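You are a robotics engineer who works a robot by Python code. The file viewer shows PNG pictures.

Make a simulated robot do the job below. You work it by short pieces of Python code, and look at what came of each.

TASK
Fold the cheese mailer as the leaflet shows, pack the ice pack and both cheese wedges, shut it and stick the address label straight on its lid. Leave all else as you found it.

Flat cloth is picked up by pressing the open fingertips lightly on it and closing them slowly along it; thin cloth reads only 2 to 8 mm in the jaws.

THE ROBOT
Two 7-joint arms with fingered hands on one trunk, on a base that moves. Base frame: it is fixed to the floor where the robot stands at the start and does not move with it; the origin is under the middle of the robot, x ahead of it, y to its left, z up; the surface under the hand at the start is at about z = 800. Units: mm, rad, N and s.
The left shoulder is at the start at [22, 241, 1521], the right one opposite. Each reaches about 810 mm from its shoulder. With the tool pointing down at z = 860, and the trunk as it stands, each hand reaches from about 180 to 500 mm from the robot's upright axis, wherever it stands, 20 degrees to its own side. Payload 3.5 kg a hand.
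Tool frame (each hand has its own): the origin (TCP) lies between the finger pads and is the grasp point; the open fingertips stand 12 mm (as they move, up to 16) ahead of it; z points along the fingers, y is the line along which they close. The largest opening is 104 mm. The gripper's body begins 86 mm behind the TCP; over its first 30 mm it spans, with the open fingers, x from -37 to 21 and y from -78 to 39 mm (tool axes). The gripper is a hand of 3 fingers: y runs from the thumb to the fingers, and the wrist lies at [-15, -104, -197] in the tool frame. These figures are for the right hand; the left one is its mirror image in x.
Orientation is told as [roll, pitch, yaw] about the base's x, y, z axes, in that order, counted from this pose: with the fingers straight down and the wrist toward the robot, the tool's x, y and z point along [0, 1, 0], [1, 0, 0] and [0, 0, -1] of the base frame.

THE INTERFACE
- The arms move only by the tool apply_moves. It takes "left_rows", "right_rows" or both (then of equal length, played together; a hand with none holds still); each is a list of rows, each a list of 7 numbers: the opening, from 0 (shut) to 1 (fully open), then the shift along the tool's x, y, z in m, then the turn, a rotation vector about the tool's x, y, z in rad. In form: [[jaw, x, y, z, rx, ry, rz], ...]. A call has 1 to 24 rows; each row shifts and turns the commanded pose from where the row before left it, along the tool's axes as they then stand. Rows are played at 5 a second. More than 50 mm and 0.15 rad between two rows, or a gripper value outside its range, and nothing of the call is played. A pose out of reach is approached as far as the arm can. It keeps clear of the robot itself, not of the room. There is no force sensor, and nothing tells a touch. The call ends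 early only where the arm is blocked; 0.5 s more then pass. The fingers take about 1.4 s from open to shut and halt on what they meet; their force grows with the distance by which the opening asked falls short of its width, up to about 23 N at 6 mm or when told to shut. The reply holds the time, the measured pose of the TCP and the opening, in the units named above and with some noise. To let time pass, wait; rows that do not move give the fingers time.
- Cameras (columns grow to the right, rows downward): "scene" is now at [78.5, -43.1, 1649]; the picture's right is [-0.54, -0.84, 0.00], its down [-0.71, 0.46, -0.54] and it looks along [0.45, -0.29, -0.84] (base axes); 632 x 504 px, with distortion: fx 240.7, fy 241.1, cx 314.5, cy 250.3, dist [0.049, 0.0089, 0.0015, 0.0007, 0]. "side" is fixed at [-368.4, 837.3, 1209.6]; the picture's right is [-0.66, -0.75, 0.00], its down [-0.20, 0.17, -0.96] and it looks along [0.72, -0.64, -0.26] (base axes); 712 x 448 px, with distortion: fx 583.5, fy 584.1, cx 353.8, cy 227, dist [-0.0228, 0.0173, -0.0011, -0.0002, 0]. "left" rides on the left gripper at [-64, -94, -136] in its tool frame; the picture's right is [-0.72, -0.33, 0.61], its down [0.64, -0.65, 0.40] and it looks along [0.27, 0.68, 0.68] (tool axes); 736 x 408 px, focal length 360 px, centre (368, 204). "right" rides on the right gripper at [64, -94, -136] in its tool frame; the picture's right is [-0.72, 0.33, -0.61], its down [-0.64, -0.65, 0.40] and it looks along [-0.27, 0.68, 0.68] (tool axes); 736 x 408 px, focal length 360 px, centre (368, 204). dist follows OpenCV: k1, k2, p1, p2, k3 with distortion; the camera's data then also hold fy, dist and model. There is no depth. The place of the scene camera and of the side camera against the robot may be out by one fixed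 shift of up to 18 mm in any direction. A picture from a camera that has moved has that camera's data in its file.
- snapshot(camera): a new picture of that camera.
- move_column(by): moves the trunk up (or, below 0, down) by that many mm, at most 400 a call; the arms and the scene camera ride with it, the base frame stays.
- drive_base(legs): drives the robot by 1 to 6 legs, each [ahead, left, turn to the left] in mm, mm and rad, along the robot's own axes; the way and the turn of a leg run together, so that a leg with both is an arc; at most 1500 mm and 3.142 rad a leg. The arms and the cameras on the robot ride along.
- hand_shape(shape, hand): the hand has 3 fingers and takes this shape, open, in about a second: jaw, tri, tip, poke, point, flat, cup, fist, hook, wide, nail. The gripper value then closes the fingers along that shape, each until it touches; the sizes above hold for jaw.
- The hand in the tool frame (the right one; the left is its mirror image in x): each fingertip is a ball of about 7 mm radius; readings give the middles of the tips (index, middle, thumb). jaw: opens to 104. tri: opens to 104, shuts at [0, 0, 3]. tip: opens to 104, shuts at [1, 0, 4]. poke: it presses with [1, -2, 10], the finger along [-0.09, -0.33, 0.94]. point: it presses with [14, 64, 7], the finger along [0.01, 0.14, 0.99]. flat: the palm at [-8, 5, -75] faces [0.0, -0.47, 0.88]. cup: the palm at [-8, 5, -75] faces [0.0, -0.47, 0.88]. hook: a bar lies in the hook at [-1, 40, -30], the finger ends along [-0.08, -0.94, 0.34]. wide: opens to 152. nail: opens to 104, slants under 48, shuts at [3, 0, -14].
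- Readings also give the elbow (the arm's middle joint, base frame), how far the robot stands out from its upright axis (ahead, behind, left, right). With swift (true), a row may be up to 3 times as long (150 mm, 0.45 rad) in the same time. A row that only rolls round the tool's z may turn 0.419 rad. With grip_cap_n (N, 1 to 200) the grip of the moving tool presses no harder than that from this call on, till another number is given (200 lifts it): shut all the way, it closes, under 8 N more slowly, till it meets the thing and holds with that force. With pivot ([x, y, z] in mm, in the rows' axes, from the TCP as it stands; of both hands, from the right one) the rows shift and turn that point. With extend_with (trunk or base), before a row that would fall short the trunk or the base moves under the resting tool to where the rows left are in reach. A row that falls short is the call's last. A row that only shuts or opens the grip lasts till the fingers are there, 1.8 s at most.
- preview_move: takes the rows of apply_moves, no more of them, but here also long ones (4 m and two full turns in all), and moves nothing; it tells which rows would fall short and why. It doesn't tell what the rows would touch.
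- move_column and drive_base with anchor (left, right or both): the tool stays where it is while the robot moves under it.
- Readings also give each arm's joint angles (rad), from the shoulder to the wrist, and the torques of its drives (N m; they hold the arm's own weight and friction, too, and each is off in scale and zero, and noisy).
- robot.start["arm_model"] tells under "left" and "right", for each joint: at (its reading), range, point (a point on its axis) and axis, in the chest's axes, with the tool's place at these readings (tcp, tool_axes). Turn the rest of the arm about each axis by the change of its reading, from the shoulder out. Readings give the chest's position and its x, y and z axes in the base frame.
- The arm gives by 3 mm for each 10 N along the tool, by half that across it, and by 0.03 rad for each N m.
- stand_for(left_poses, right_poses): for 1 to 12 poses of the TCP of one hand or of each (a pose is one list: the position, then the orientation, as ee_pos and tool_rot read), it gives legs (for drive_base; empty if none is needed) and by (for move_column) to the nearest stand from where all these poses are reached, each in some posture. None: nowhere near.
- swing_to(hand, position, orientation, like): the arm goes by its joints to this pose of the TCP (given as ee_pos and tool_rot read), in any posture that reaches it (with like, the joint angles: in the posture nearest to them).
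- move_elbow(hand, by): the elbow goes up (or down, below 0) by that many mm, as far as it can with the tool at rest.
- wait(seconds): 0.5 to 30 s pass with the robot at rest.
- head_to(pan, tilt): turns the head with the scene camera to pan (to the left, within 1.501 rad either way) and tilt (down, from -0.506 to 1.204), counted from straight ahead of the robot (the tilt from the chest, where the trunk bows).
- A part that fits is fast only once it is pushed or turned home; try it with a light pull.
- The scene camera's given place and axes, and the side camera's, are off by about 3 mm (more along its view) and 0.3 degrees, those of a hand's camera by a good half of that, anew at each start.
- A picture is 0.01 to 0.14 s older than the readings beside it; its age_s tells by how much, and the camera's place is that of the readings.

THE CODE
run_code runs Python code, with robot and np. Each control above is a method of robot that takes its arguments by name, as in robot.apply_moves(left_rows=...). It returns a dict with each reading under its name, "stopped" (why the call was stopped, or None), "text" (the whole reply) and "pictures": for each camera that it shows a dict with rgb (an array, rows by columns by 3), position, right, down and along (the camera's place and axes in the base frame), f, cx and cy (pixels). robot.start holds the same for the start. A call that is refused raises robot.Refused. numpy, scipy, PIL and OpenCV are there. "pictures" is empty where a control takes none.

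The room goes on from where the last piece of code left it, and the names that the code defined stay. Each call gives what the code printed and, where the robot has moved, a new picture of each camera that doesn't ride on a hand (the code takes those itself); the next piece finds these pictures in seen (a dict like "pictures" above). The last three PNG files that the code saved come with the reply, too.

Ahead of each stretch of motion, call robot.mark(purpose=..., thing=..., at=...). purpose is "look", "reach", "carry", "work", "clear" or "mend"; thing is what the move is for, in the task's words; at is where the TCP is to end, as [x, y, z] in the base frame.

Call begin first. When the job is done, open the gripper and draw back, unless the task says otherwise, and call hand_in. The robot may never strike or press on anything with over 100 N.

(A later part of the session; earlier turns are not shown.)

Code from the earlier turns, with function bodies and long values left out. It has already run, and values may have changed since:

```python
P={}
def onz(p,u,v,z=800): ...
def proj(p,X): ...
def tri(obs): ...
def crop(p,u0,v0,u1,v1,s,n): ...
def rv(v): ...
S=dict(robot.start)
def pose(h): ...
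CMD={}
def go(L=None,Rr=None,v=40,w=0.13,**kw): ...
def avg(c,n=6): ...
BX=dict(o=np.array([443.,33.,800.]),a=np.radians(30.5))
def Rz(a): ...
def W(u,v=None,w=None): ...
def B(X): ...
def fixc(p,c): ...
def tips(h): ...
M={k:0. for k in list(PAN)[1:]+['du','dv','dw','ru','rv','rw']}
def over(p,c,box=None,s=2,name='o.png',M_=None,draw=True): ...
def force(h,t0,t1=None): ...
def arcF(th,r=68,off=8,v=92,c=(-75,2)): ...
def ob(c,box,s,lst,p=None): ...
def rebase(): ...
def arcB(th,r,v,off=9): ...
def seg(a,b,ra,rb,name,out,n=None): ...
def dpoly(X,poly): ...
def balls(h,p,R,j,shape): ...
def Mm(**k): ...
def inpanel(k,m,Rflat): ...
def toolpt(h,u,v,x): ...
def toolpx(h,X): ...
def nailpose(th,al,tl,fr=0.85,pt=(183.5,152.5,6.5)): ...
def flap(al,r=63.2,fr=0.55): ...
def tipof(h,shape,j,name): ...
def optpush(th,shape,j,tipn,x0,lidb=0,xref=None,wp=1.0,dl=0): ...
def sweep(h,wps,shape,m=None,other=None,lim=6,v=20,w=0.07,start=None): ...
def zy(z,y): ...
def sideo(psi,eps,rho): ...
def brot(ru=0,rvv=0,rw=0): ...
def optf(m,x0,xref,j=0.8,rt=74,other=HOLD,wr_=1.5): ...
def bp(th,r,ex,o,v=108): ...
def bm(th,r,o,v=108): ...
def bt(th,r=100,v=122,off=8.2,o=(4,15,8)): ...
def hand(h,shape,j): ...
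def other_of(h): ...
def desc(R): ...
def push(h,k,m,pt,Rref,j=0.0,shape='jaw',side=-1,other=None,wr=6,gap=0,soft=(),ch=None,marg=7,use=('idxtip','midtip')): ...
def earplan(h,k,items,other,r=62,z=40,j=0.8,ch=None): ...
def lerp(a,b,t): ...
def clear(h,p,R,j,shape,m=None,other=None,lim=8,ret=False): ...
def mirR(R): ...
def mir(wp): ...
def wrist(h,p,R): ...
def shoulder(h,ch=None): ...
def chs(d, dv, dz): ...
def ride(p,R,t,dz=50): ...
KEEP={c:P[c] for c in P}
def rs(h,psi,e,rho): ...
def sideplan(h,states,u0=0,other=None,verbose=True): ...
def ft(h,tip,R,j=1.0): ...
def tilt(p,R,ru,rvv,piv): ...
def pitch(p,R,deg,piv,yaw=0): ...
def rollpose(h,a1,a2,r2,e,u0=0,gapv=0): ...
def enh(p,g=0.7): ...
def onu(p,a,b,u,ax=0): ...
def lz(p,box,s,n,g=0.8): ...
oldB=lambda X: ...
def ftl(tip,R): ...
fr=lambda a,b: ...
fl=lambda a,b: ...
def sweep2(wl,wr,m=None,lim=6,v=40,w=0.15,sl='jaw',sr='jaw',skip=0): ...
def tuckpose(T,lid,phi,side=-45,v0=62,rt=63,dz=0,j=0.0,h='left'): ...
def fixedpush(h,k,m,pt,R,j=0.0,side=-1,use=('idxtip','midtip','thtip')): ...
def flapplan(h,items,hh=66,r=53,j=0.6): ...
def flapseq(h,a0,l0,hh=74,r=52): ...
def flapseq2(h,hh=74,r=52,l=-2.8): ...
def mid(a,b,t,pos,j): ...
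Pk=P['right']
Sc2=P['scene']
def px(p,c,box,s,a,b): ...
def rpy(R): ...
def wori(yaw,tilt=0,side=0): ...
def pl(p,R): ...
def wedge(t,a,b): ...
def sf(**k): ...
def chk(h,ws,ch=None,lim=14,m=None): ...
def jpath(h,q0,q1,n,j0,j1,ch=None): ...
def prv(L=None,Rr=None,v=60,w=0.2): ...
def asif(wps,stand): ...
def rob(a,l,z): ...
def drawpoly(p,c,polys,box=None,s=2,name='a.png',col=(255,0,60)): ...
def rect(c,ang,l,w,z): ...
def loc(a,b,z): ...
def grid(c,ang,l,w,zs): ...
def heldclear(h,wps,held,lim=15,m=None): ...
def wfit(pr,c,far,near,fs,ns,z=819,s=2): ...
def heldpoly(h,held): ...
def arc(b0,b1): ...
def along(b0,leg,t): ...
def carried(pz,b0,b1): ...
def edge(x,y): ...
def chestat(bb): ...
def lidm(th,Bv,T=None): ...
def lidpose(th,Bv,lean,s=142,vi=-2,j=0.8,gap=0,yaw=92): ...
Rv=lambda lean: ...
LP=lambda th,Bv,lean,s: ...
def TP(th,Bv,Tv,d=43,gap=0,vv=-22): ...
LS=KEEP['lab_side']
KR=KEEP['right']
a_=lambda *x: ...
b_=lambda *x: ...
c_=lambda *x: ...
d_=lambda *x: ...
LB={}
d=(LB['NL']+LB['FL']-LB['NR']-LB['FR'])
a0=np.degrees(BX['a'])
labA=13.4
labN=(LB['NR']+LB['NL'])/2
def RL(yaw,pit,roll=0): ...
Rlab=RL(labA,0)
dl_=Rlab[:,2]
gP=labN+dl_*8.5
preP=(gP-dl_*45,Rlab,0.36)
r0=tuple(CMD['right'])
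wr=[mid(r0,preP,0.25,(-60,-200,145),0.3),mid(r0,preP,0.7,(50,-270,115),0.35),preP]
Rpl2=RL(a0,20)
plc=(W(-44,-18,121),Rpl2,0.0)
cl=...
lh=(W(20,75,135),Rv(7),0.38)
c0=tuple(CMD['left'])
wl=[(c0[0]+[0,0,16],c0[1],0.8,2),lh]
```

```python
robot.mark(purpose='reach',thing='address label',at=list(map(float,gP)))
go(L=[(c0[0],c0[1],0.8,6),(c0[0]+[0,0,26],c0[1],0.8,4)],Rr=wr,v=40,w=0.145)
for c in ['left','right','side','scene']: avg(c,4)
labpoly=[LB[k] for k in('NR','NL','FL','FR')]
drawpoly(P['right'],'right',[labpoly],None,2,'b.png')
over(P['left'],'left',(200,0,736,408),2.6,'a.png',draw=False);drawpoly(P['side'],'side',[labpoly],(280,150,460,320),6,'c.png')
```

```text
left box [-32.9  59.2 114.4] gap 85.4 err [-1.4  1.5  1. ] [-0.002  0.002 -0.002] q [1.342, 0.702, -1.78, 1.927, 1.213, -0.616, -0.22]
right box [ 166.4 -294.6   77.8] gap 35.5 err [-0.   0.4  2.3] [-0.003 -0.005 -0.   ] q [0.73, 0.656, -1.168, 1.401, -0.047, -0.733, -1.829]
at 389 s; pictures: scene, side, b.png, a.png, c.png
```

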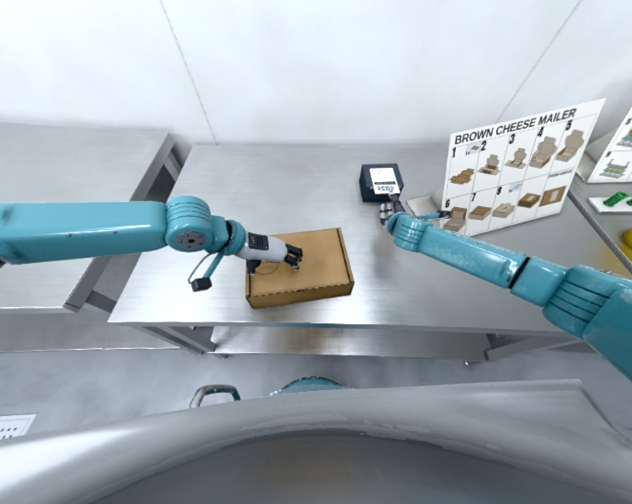

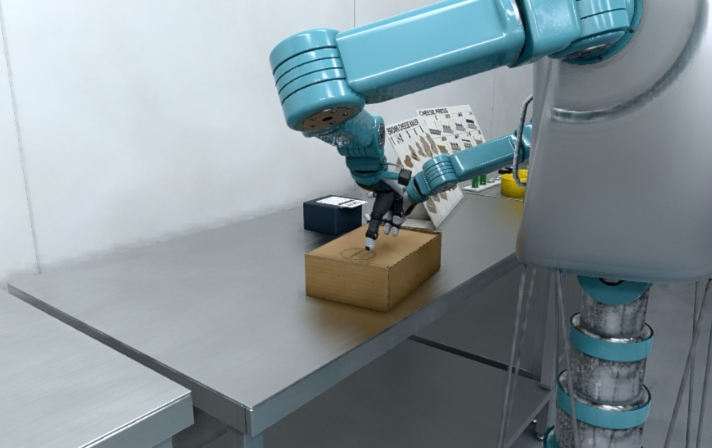

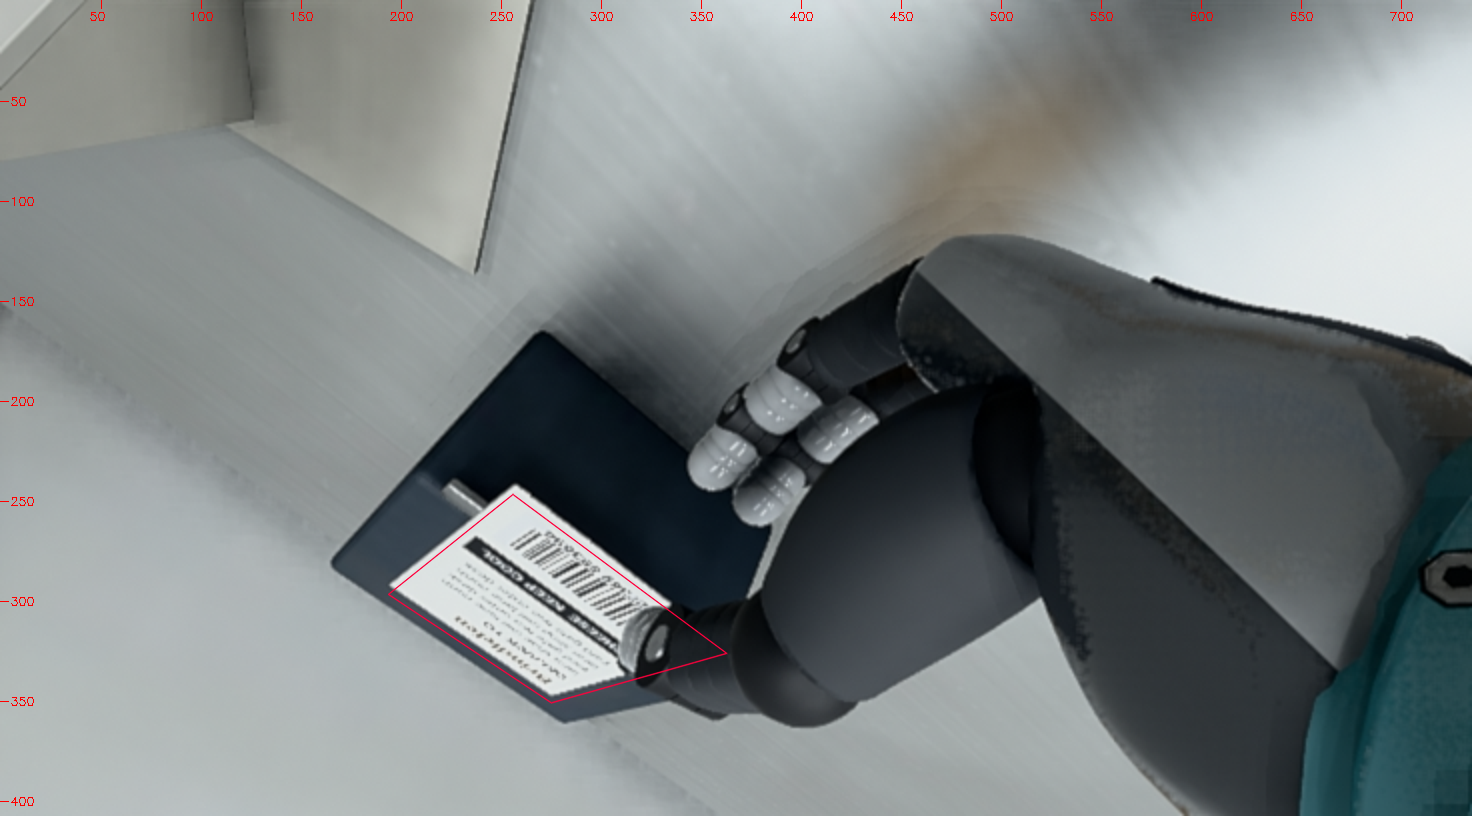

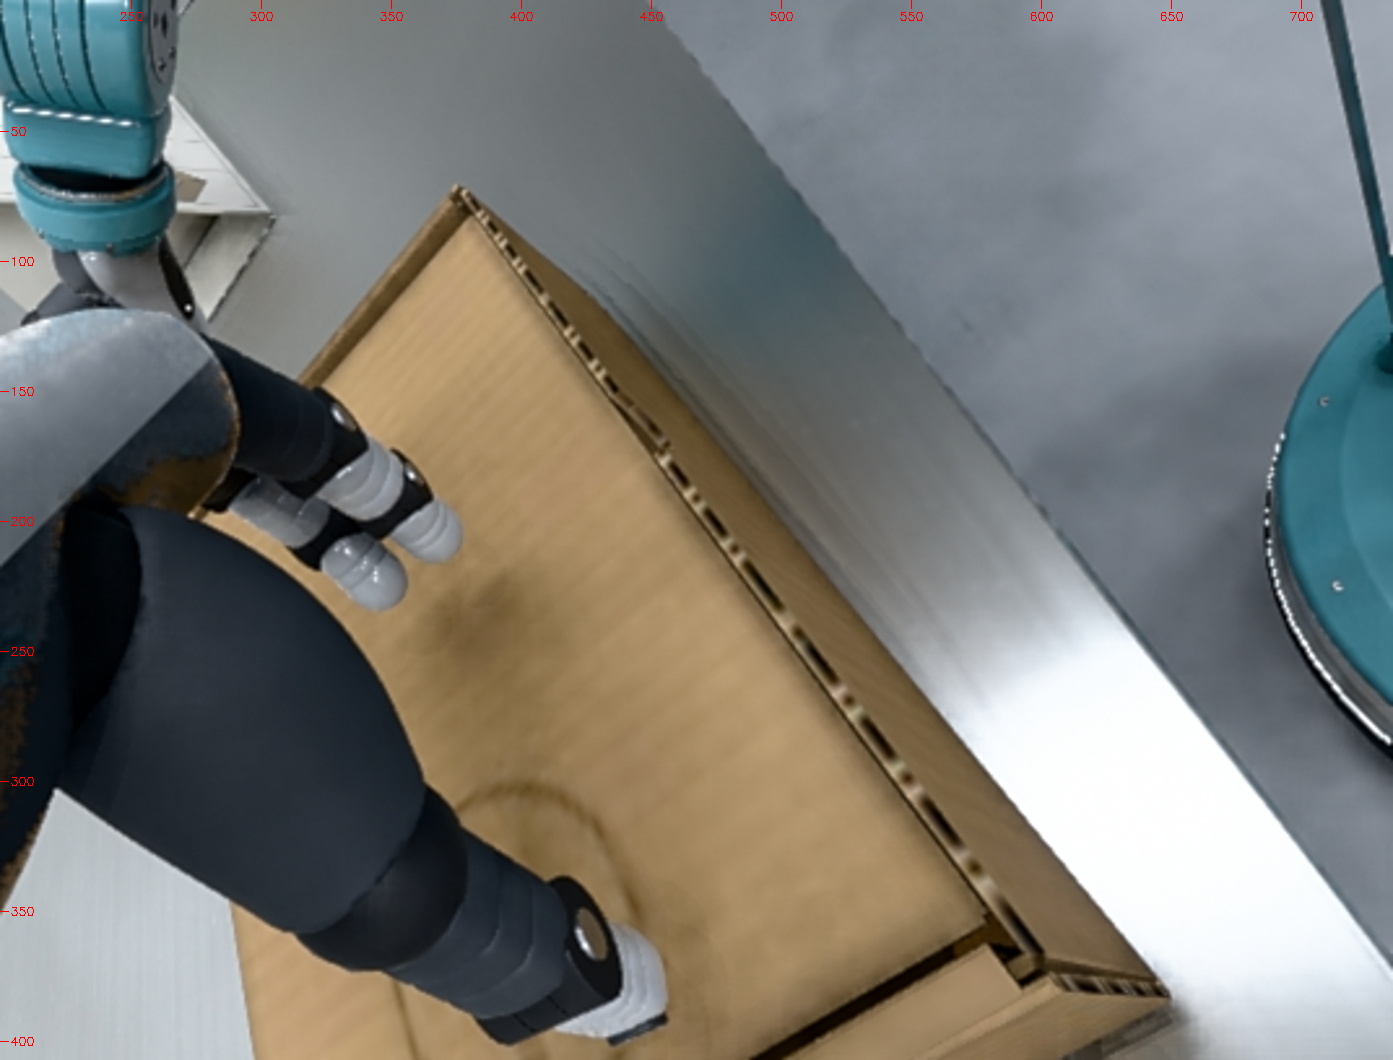

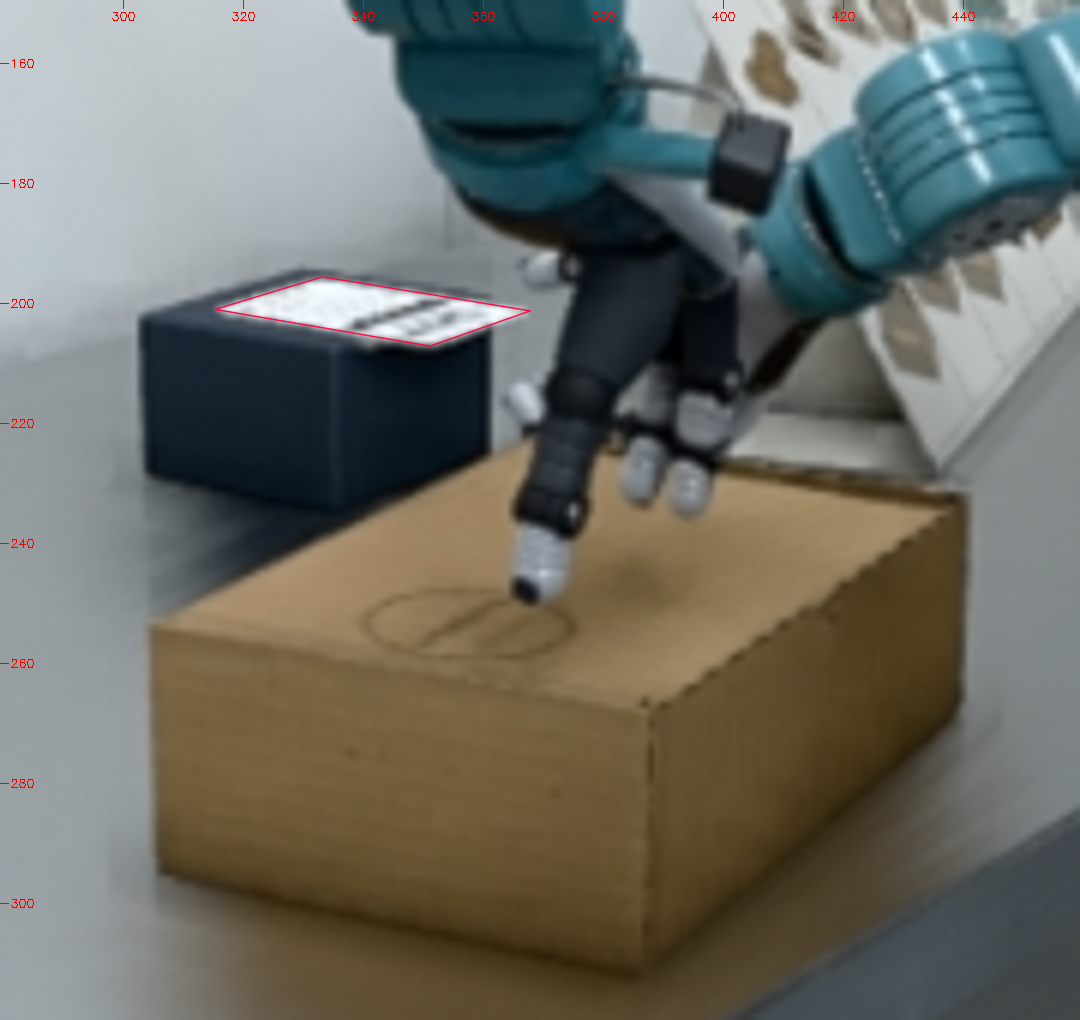

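```python
import inspect
print(LB, labN, dl_, gP, preP)
print(pose('right'), pose('left'))
print(cl, plc, lh)
```

```text
{'NR': array([ 718.39126349, -186.97334029,  876.44589831]), 'NL': array([ 699.54442426, -112.54606858,  875.73981844]), 'FL': array([811.60898796, -86.17987964, 876.41557909]), 'FR': array([ 828.3350415 , -160.62995505,  877.51252813]), 'barL': array([723.82861874, -94.17727734, 873.57616361]), 'barR': array([ 744.2224872 , -192.26980166,  876.45455125]), 'blkNL': array([729.6743029 , -84.78233054, 872.57225564]), 'blkFL': array([831.54333459, -61.36116429, 873.3946318 ]), 'blkNR': array([ 756.1388321 , -199.82580252,  874.58326005])} [ 708.96784387 -149.75970443  875.5       ] [0.97277588 0.2317479  0.        ] [ 717.23643884 -147.78984725  875.5       ] (array([ 673.46152432, -158.21850291,  875.5       ]), array([[ 0.2317479 ,  0.        ,  0.97277588],
       [-0.97277588,  0.        ,  0.2317479 ],
       [ 0.        , -1.        ,  0.        ]]), 0.36)
(array([ 673.3, -157.8,  877.8]), array([[ 0.2314645 ,  0.00520404,  0.97282943],
       [-0.97283636, -0.00255246,  0.2314798 ],
       [ 0.00368774, -0.9999832 ,  0.00447187]])) (array([364.9, 106.5, 914.4]), array([[ 0.92359736,  0.36511116,  0.11688351],
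       [ 0.36419792, -0.93084309,  0.0298499 ],
       [ 0.11969874,  0.01499944, -0.99269695]]))
[(array([ 717.23643884, -147.78984725,  875.5       ]), array([[ 0.2317479 ,  0.        ,  0.97277588],
       [-0.97277588,  0.        ,  0.2317479 ],
       [ 0.        , -1.        ,  0.        ]]), 0.36), (array([ 692.91704188, -153.58354484,  897.5       ]), array([[ 0.2317479 ,  0.        ,  0.97277588],
       [-0.97277588,  0.        ,  0.2317479 ],
       [ 0.        , -1.        ,  0.        ]]), 0), (array([ 562.31430525, -134.76410705,  935.        ]), array([[ 0.27631001, -0.1324112 ,  0.95190338],
       [-0.96105635, -0.04306096,  0.27297701],
       [ 0.00484466, -0.99025907, -0.1391528 ]]), 0), (array([422.15806142, -42.12919292, 945.        ]), array([[ 0.32595502, -0.27563409,  0.90431144],
       [-0.94538179, -0.09763508,  0.31099947],
       [ 0.00257046, -0.9562914 , -0.2924041 ]]), 0), (array([380.94558836,  30.13097636, 940.        ]), array([[ 0.3421648 , -0.32137579,  0.88297273],
       [-0.93963996, -0.11702725,  0.32152974],
       [ 0.        , -0.93969262, -0.34202014]]), 0), (array([380.94558836,  30.13097636, 921.        ]), array([[ 0.3421648 , -0.32137579,  0.88297273],
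       [-0.93963996, -0.11702725,  0.32152974],
       [ 0.        , -0.93969262, -0.34202014]]), 0.0)] (array([380.94558836,  30.13097636, 921.        ]), array([[ 0.3421648 , -0.32137579,  0.88297273],
       [-0.93963996, -0.11702725,  0.32152974],
       [ 0.        , -0.93969262, -0.34202014]]), 0.0) (array([409.26121914, 139.41603963, 935.        ]), array([[ 0.93205381,  0.34213145,  0.11925506],
       [ 0.34121321, -0.93954836,  0.02867777],
       [ 0.12185746,  0.01396218, -0.9924494 ]]), 0.38)
at 389 s; pictures: none, as the robot has not moved
```

```python
for c in ['right','scene','side']: avg(c,6)
poly=[LB[k] for k in ['NR','NL','FL','FR']]
drawpoly(P['right'],'right',[poly],None,2,'a.png')
u=proj(fixc(P['scene'],'scene'),np.array(poly));print(u)
u0,v0=np.int32(u.mean(0))
drawpoly(P['scene'],'scene',[poly],(u0-60,v0-45,u0+60,v0+45),10,'b.png')
u=proj(fixc(P['side'],'side'),np.array(poly));print(u)
u0,v0=np.int32(u.mean(0))
drawpoly(P['side'],'side',[poly],(u0-60,v0-45,u0+60,v0+45),10,'c.png')
```

```text
[[398.05831265 192.0101919 ]
 [373.19475695 193.23389666]
 [367.73101071 168.34463643]
 [390.75073415 167.51300282]]
[[367.80810412 201.23757562]
 [351.12498872 207.11941142]
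 [315.2755264  200.98970691]
 [333.16562987 195.56268146]]
at 389 s; pictures: a.png, b.png, c.png
```

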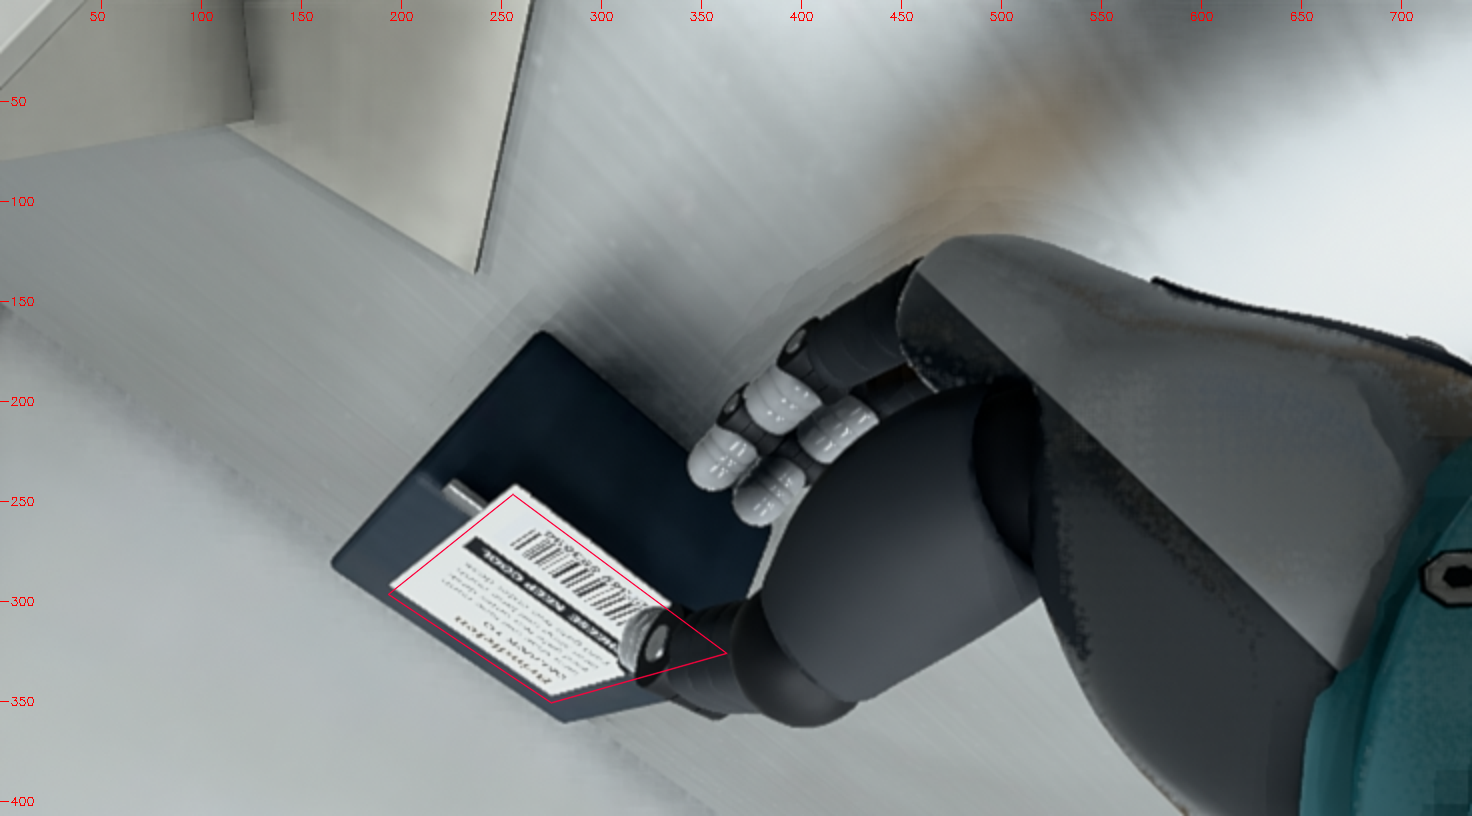

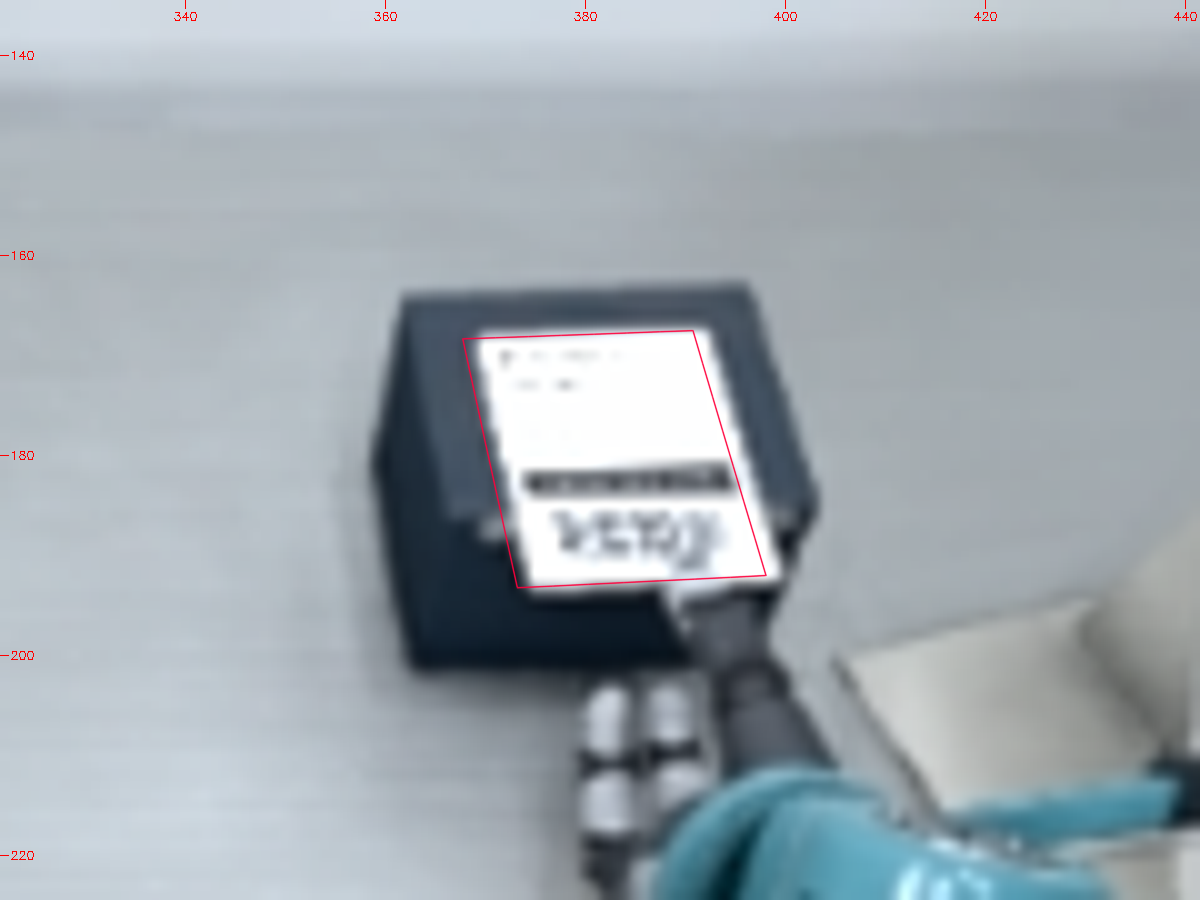

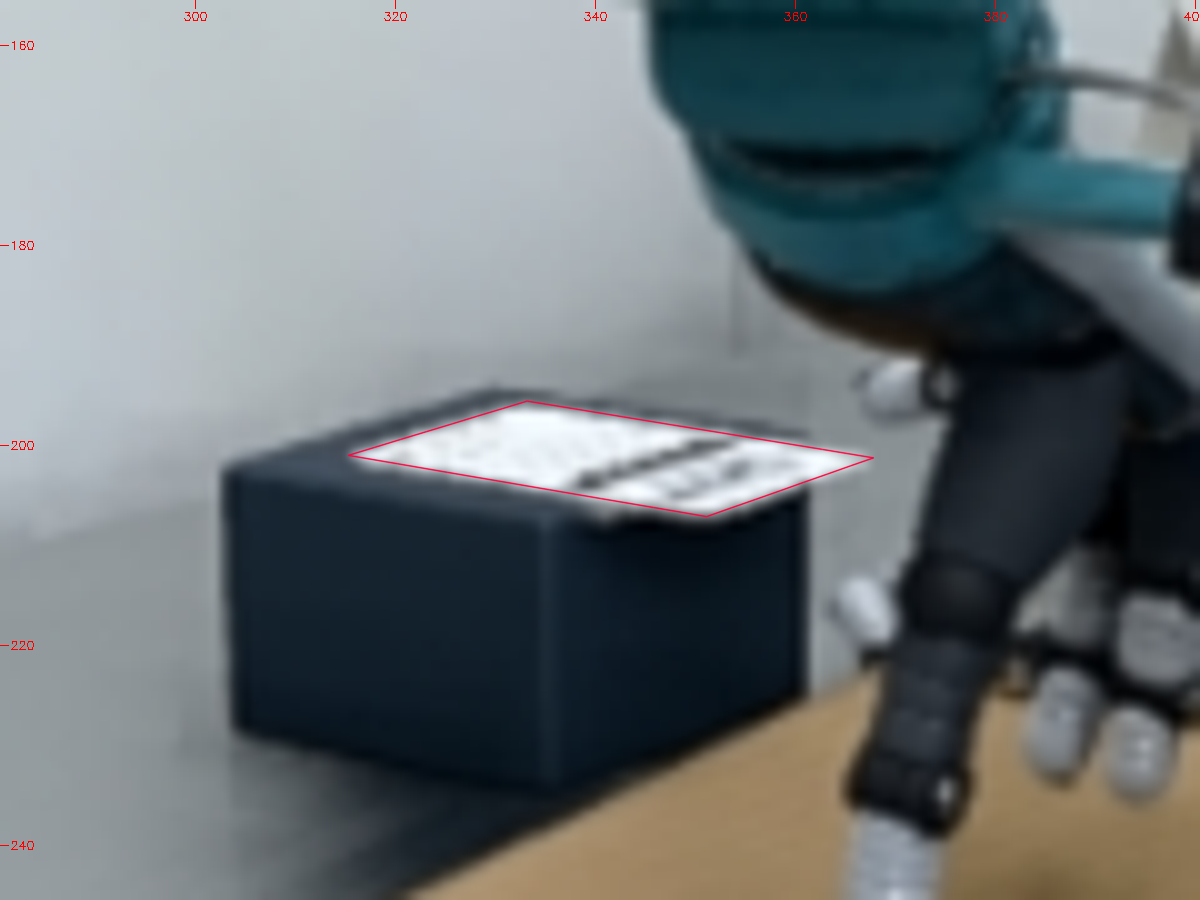

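```python
from scipy.optimize import least_squares
crop(P['right'],170,220,360,370,7,'a.png')
pr=fixc(P['right'],'right');ps=fixc(P['scene'],'scene');pd=fixc(P['side'],'side')
print(P['right']['position'],pr['position'])
oNR=[px(P['right'],'right',(0,0),2,516,484)]
def lab(x,l=114,w=76.5):
    n=np.array(x[:3]);d=np.array([np.cos(x[3]),np.sin(x[3]),0]);s=np.array([-d[1],d[0],0])
    return dict(NR=n-s*w/2,NL=n+s*w/2,FL=n+s*w/2+d*l,FR=n-s*w/2+d*l)
obs={'NR':(516,484),'FR':(391,585),'FL':(552,697)}
def res(x):
    L_=lab(x);return np.concatenate([proj(pr,L_[k])[0]-(np.array(v)/2-.5) for k,v in obs.items()])
r=least_squares(res,[709,-149.7,875,np.radians(13.4)]);print(r.x[:3],np.degrees(r.x[3]),r.fun)
def res2(x):
    L_=lab([x[0],x[1],x[4],x[3]]);return np.concatenate([proj(pr,L_[k])[0]-(np.array(v)/2-.5) for k,v in obs.items()])
for z in [872,873,874,875,876]:
    r=least_squares(lambda x:res([x[0],x[1],z,x[2]]),[709,-149.7,np.radians(13.4)]);print(z,r.x[:2],np.degrees(r.x[2]),np.round(r.fun,1))
print(tips('right'),S['right_fingertips'])
p,R=pose('right');print(p+np.array(S['right_fingertips'])@R.T)
```

```text
[ 554.3 -249.6  971.2] [ 554.3 -249.6  971.2]
[ 707.57872514 -151.36160537  874.92022012] 13.275769490323578 [-0.02891235  0.17304993 -0.2955083  -0.0212494   0.36235826 -0.24033312]
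872 [ 713.25517367 -149.19525774] 13.438511667444109 [-0.5  0.9  1.2 -0.4  0.1 -1.9]
873 [ 711.30633053 -149.93949341] 13.382703574408737 [-0.4  0.6  0.7 -0.3  0.2 -1.3]
874 [ 709.36266887 -150.68124673] 13.326973840207446 [-0.2  0.4  0.2 -0.2  0.3 -0.8]
875 [ 707.42427584 -151.4204892 ] 13.271334147268313 [-0.   0.2 -0.3 -0.   0.4 -0.2]
876 [ 705.49123947 -152.15719217] 13.215796452621902 [ 0.2 -0.1 -0.9  0.1  0.5  0.4]
[[ 170.69024287 -301.14988923   53.14408474]
 [ 171.74352161 -283.45745175   51.97435842]
 [ 169.2680928  -294.95718338  103.91334594]] [[5.9, 24.7, 4.9], [-11.8, 25.8, 3.9], [0.1, -26.1, 3.0]]
[[ 679.56104442 -162.46852925  853.14408474]
 [ 674.49701786 -145.48361313  851.97435842]
 [ 676.10580942 -157.13622508  903.91334594]]
at 389 s; pictures: a.png
```

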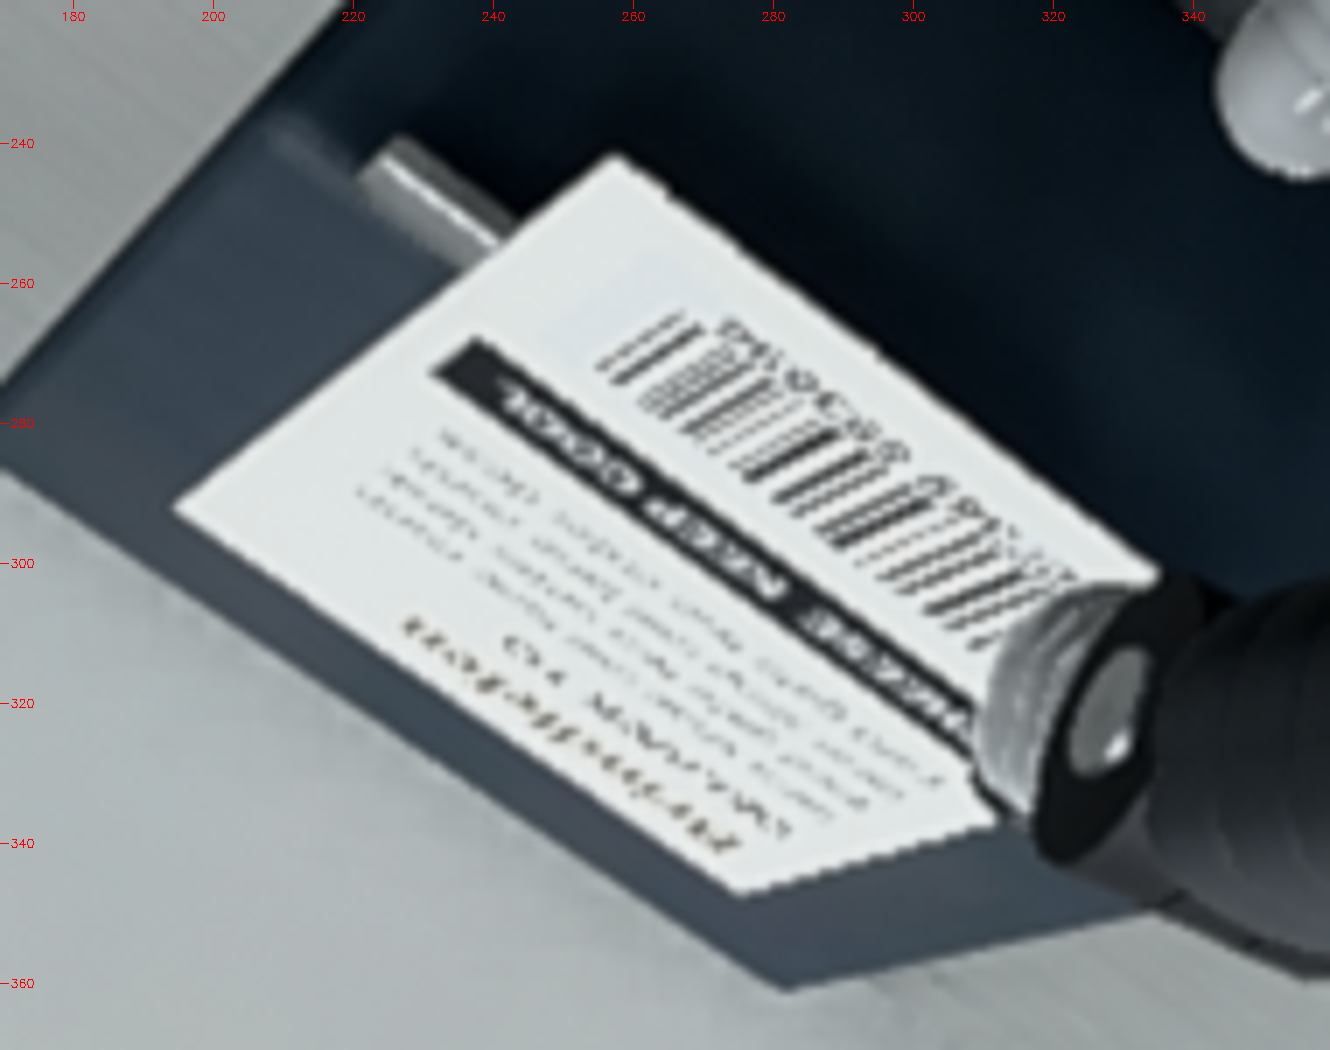

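```python
labN=np.array([707.6,-151.4,874.9]);dl_=np.array([np.cos(np.radians(13.3)),np.sin(np.radians(13.3)),0])
Rlab=RL(13.4,0)
gP=labN+9*dl_+[0,0,-2.4]
robot.mark(purpose='reach',thing='address label',at=list(map(float,gP)))
go(Rr=[(gP-20*dl_,Rlab,0.26,1),(gP,Rlab,0.18,2)],v=25)
p,R=pose('right');print(p,np.round(p+np.array(S['right_fingertips'])@R.T,1))
avg('right',3);avg('side',4)
poly=list(lab([*labN,np.radians(13.3)]).values())
drawpoly(P['right'],'right',[poly],None,2,'a.png')
drawpoly(P['side'],'side',[poly],(290,165,410,255),10,'c.png')
```

```text
left box [-33.   59.3 114.3] gap 85.4 err [-1.5  1.5  0.9] [-0.002  0.002 -0.002] q [1.342, 0.702, -1.78, 1.927, 1.213, -0.614, -0.22]
right box [ 208.8 -303.2   72.3] gap 17.5 err [-0.9 -1.8 -0.2] [-0.001 -0.004  0.001] q [0.827, 0.553, -1.19, 1.15, 0.03, -0.609, -1.892]
[ 716.1 -151.3  872.3] [[ 721.6 -156.4  856.6]
 [ 717.8 -139.6  856. ]
 [ 719.  -151.3  889.2]]
at 391 s; pictures: scene, side, a.png, c.png
```

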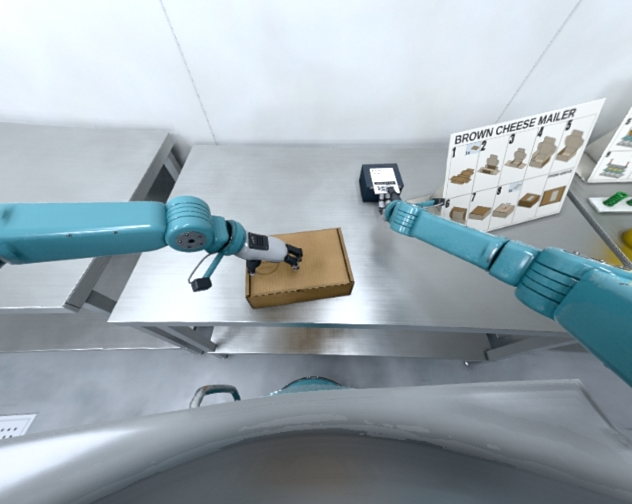

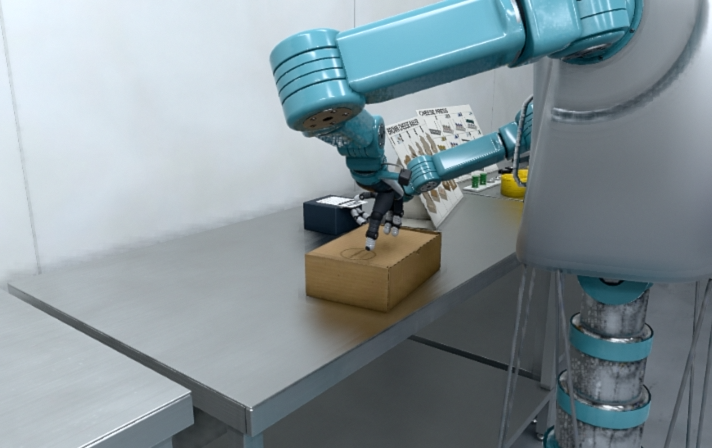

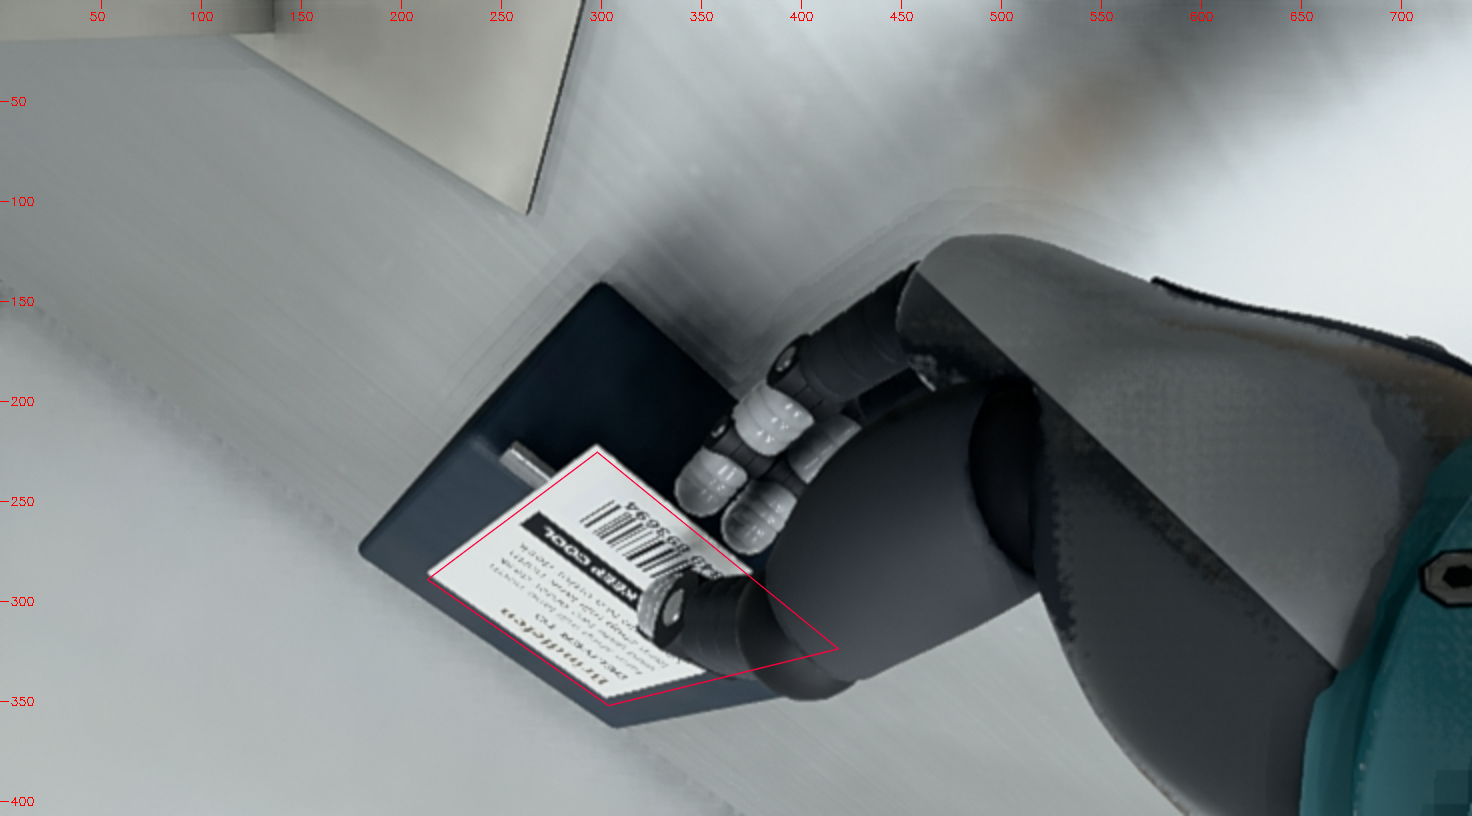

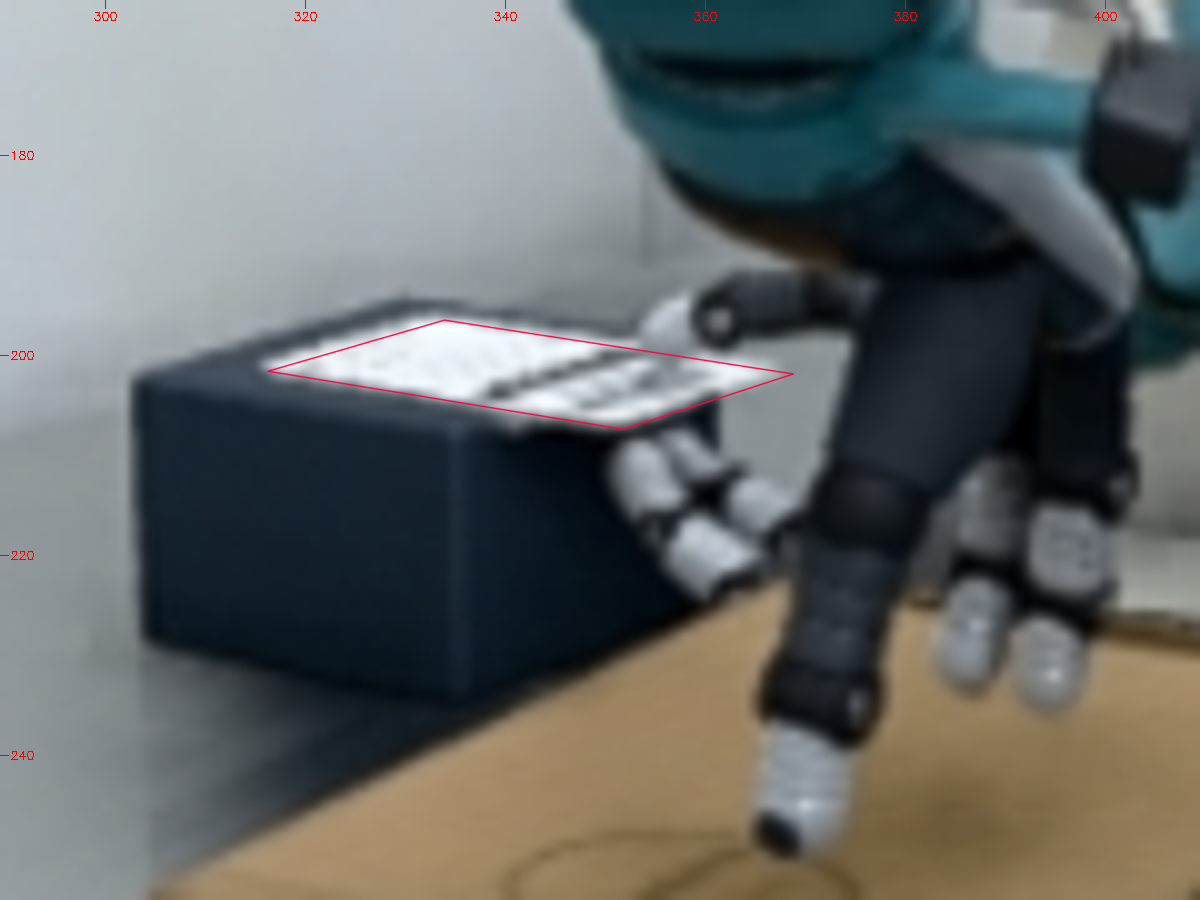

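```python
KEEP['lab_pre']=P['right']
robot.mark(purpose='reach',thing='address label',at=list(map(float,gP)))
go(Rr=[(gP,Rlab,0.0,1)],grip_cap_n=12)
p,R=pose('right');print(p,np.round(p+np.array(S['right_fingertips'])@R.T,1),S['right_fingertips'])
avg('right',4);avg('side',4)
KEEP['lab_grip']=P['right'];tq_lab=S['right_joint torques']
drawpoly(P['right'],'right',[poly],(150,170,450,400),4,'a.png')
drawpoly(P['side'],'side',[poly],(290,165,410,255),10,'c.png')
```

```text
left box [-33.   59.4 114.3] gap 85.4 err [-1.5  1.6  0.9] [-0.002  0.002  0.   ] q [1.342, 0.702, -1.78, 1.927, 1.213, -0.614, -0.22]
right box [ 211.  -302.6   74.4] gap 0.3 err [ 1.2 -1.2  1.9] [-0.    -0.004  0.001] q [0.827, 0.553, -1.19, 1.15, 0.031, -0.609, -1.894]
[ 717.9 -150.   874.4] [[ 723.  -154.5  871.6]
 [ 718.  -138.9  870.2]
 [ 719.6 -148.7  882. ]] [[5.6, 2.8, 3.9], [-10.8, 4.2, 2.7], [-0.9, -7.6, 2.0]]
at 392 s; pictures: scene, side, a.png, c.png
```

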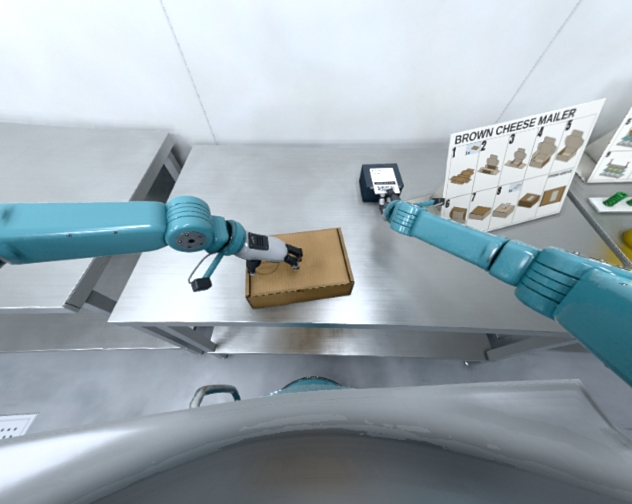

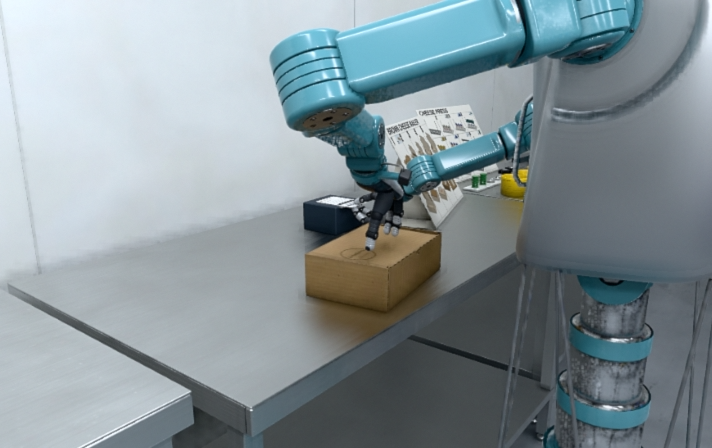

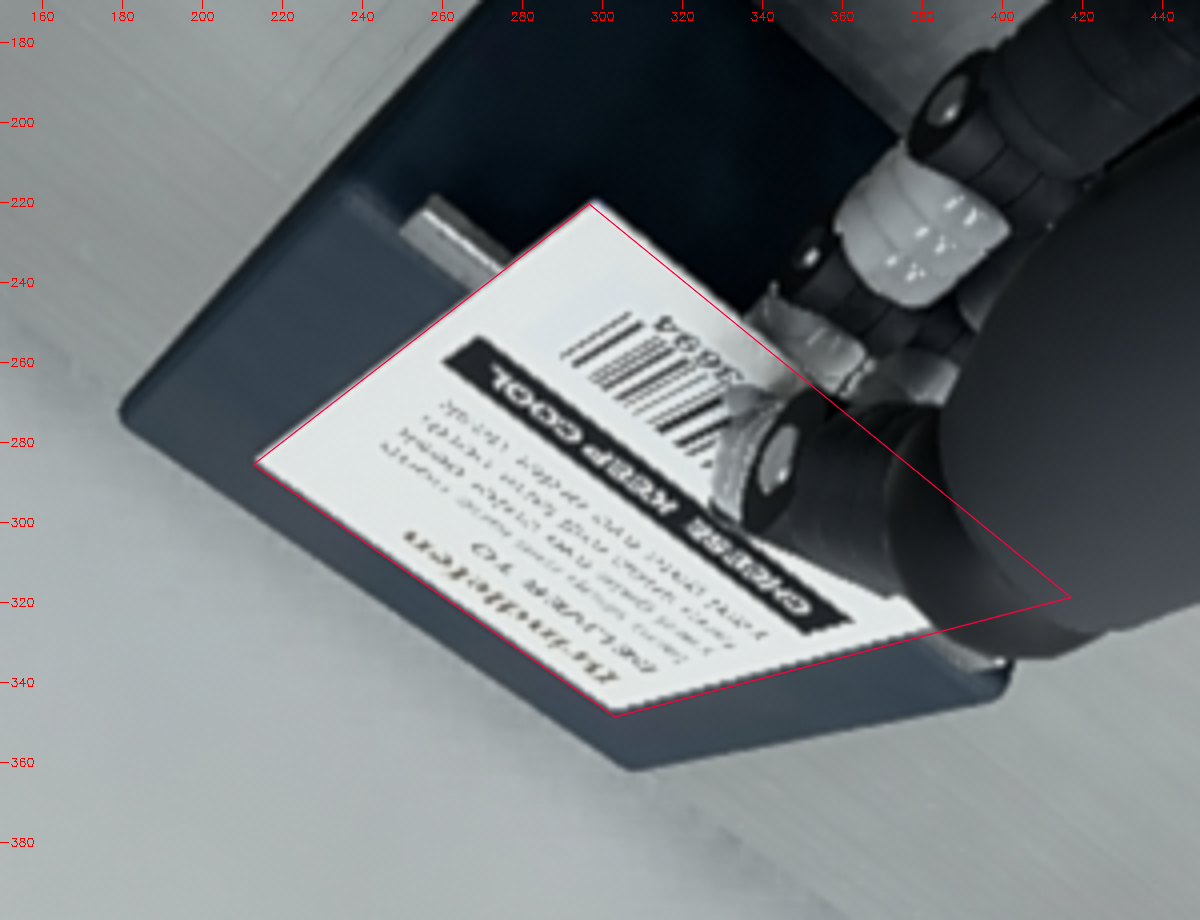

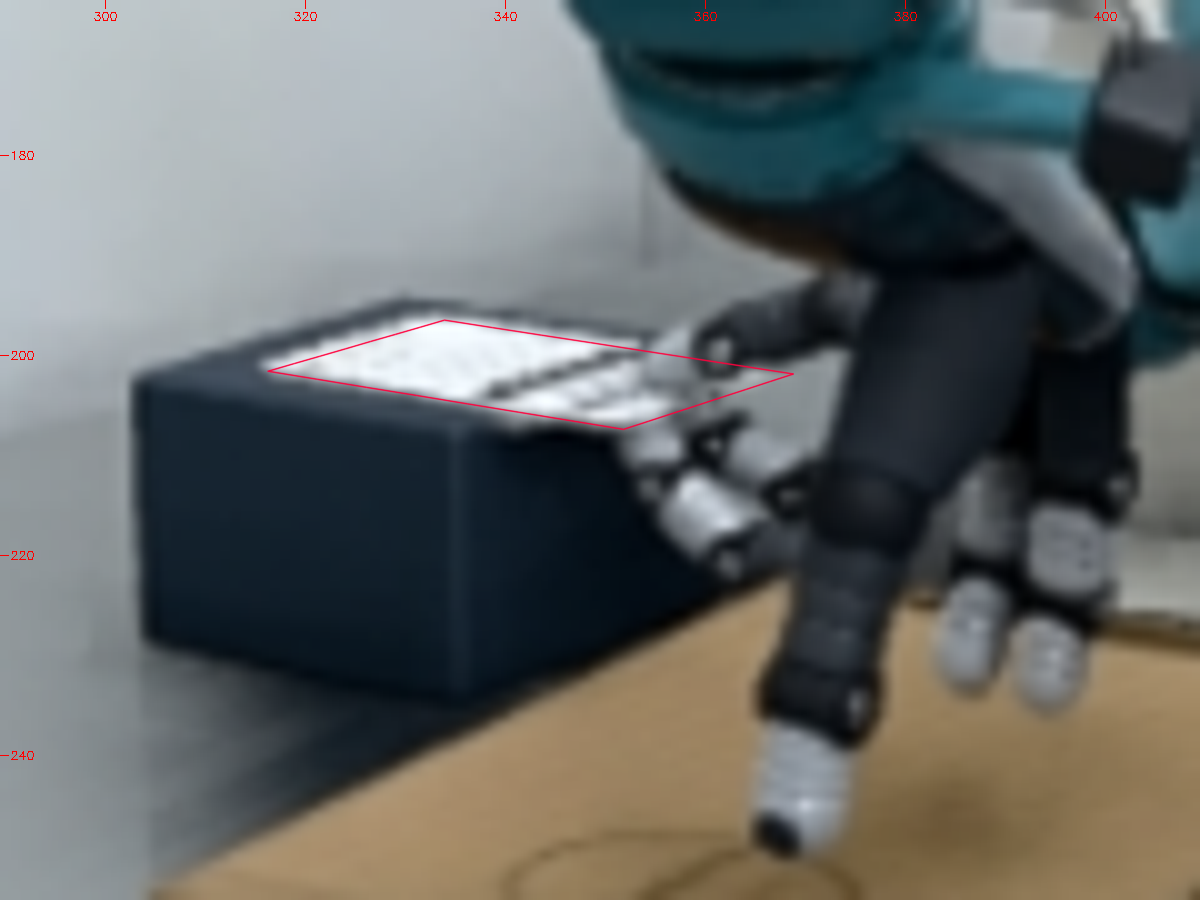

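```python
pl1=gP-25*dl_+[0,0,24]
robot.mark(purpose='carry',thing='address label',at=list(map(float,pl1)))
go(Rr=[(gP-6*dl_+[0,0,5],Rlab,0.0,2),(pl1,Rlab,0.0,3)])
p,R=pose('right');print(p,np.round(p+np.array(S['right_fingertips'])@R.T,1),S['right_fingertips'],force('right',tq_lab))
avg('right',4);avg('side',4)
drawpoly(P['right'],'right',[poly],None,2,'a.png')
drawpoly(P['side'],'side',[poly],(290,165,410,255),10,'c.png')
```

```text
left box [-33.   59.3 114.3] gap 85.4 err [-1.5  1.5  0.9] [-0.002  0.002 -0.002] q [1.342, 0.702, -1.78, 1.927, 1.213, -0.614, -0.22]
right box [ 185.  -297.6   97.2] gap 0.2 err [0.1 0.9 0.7] [-0.    -0.003 -0.001] q [0.799, 0.656, -1.183, 1.384, 0.042, -0.737, -1.881]
[ 691.8 -154.2  897.2] [[ 696.9 -158.8  894.4]
 [ 691.9 -143.1  893. ]
 [ 693.9 -154.   903.9]] [[5.6, 2.8, 3.9], [-10.8, 4.2, 2.7], [0.3, -6.7, 2.1]] (array([ 3.6,  0.6, -3.9]), array([-0.38, -0.08,  0.58, -0.01, -0.18,  0.19,  0.03]))
at 394 s; pictures: scene, side, a.png, c.png
```

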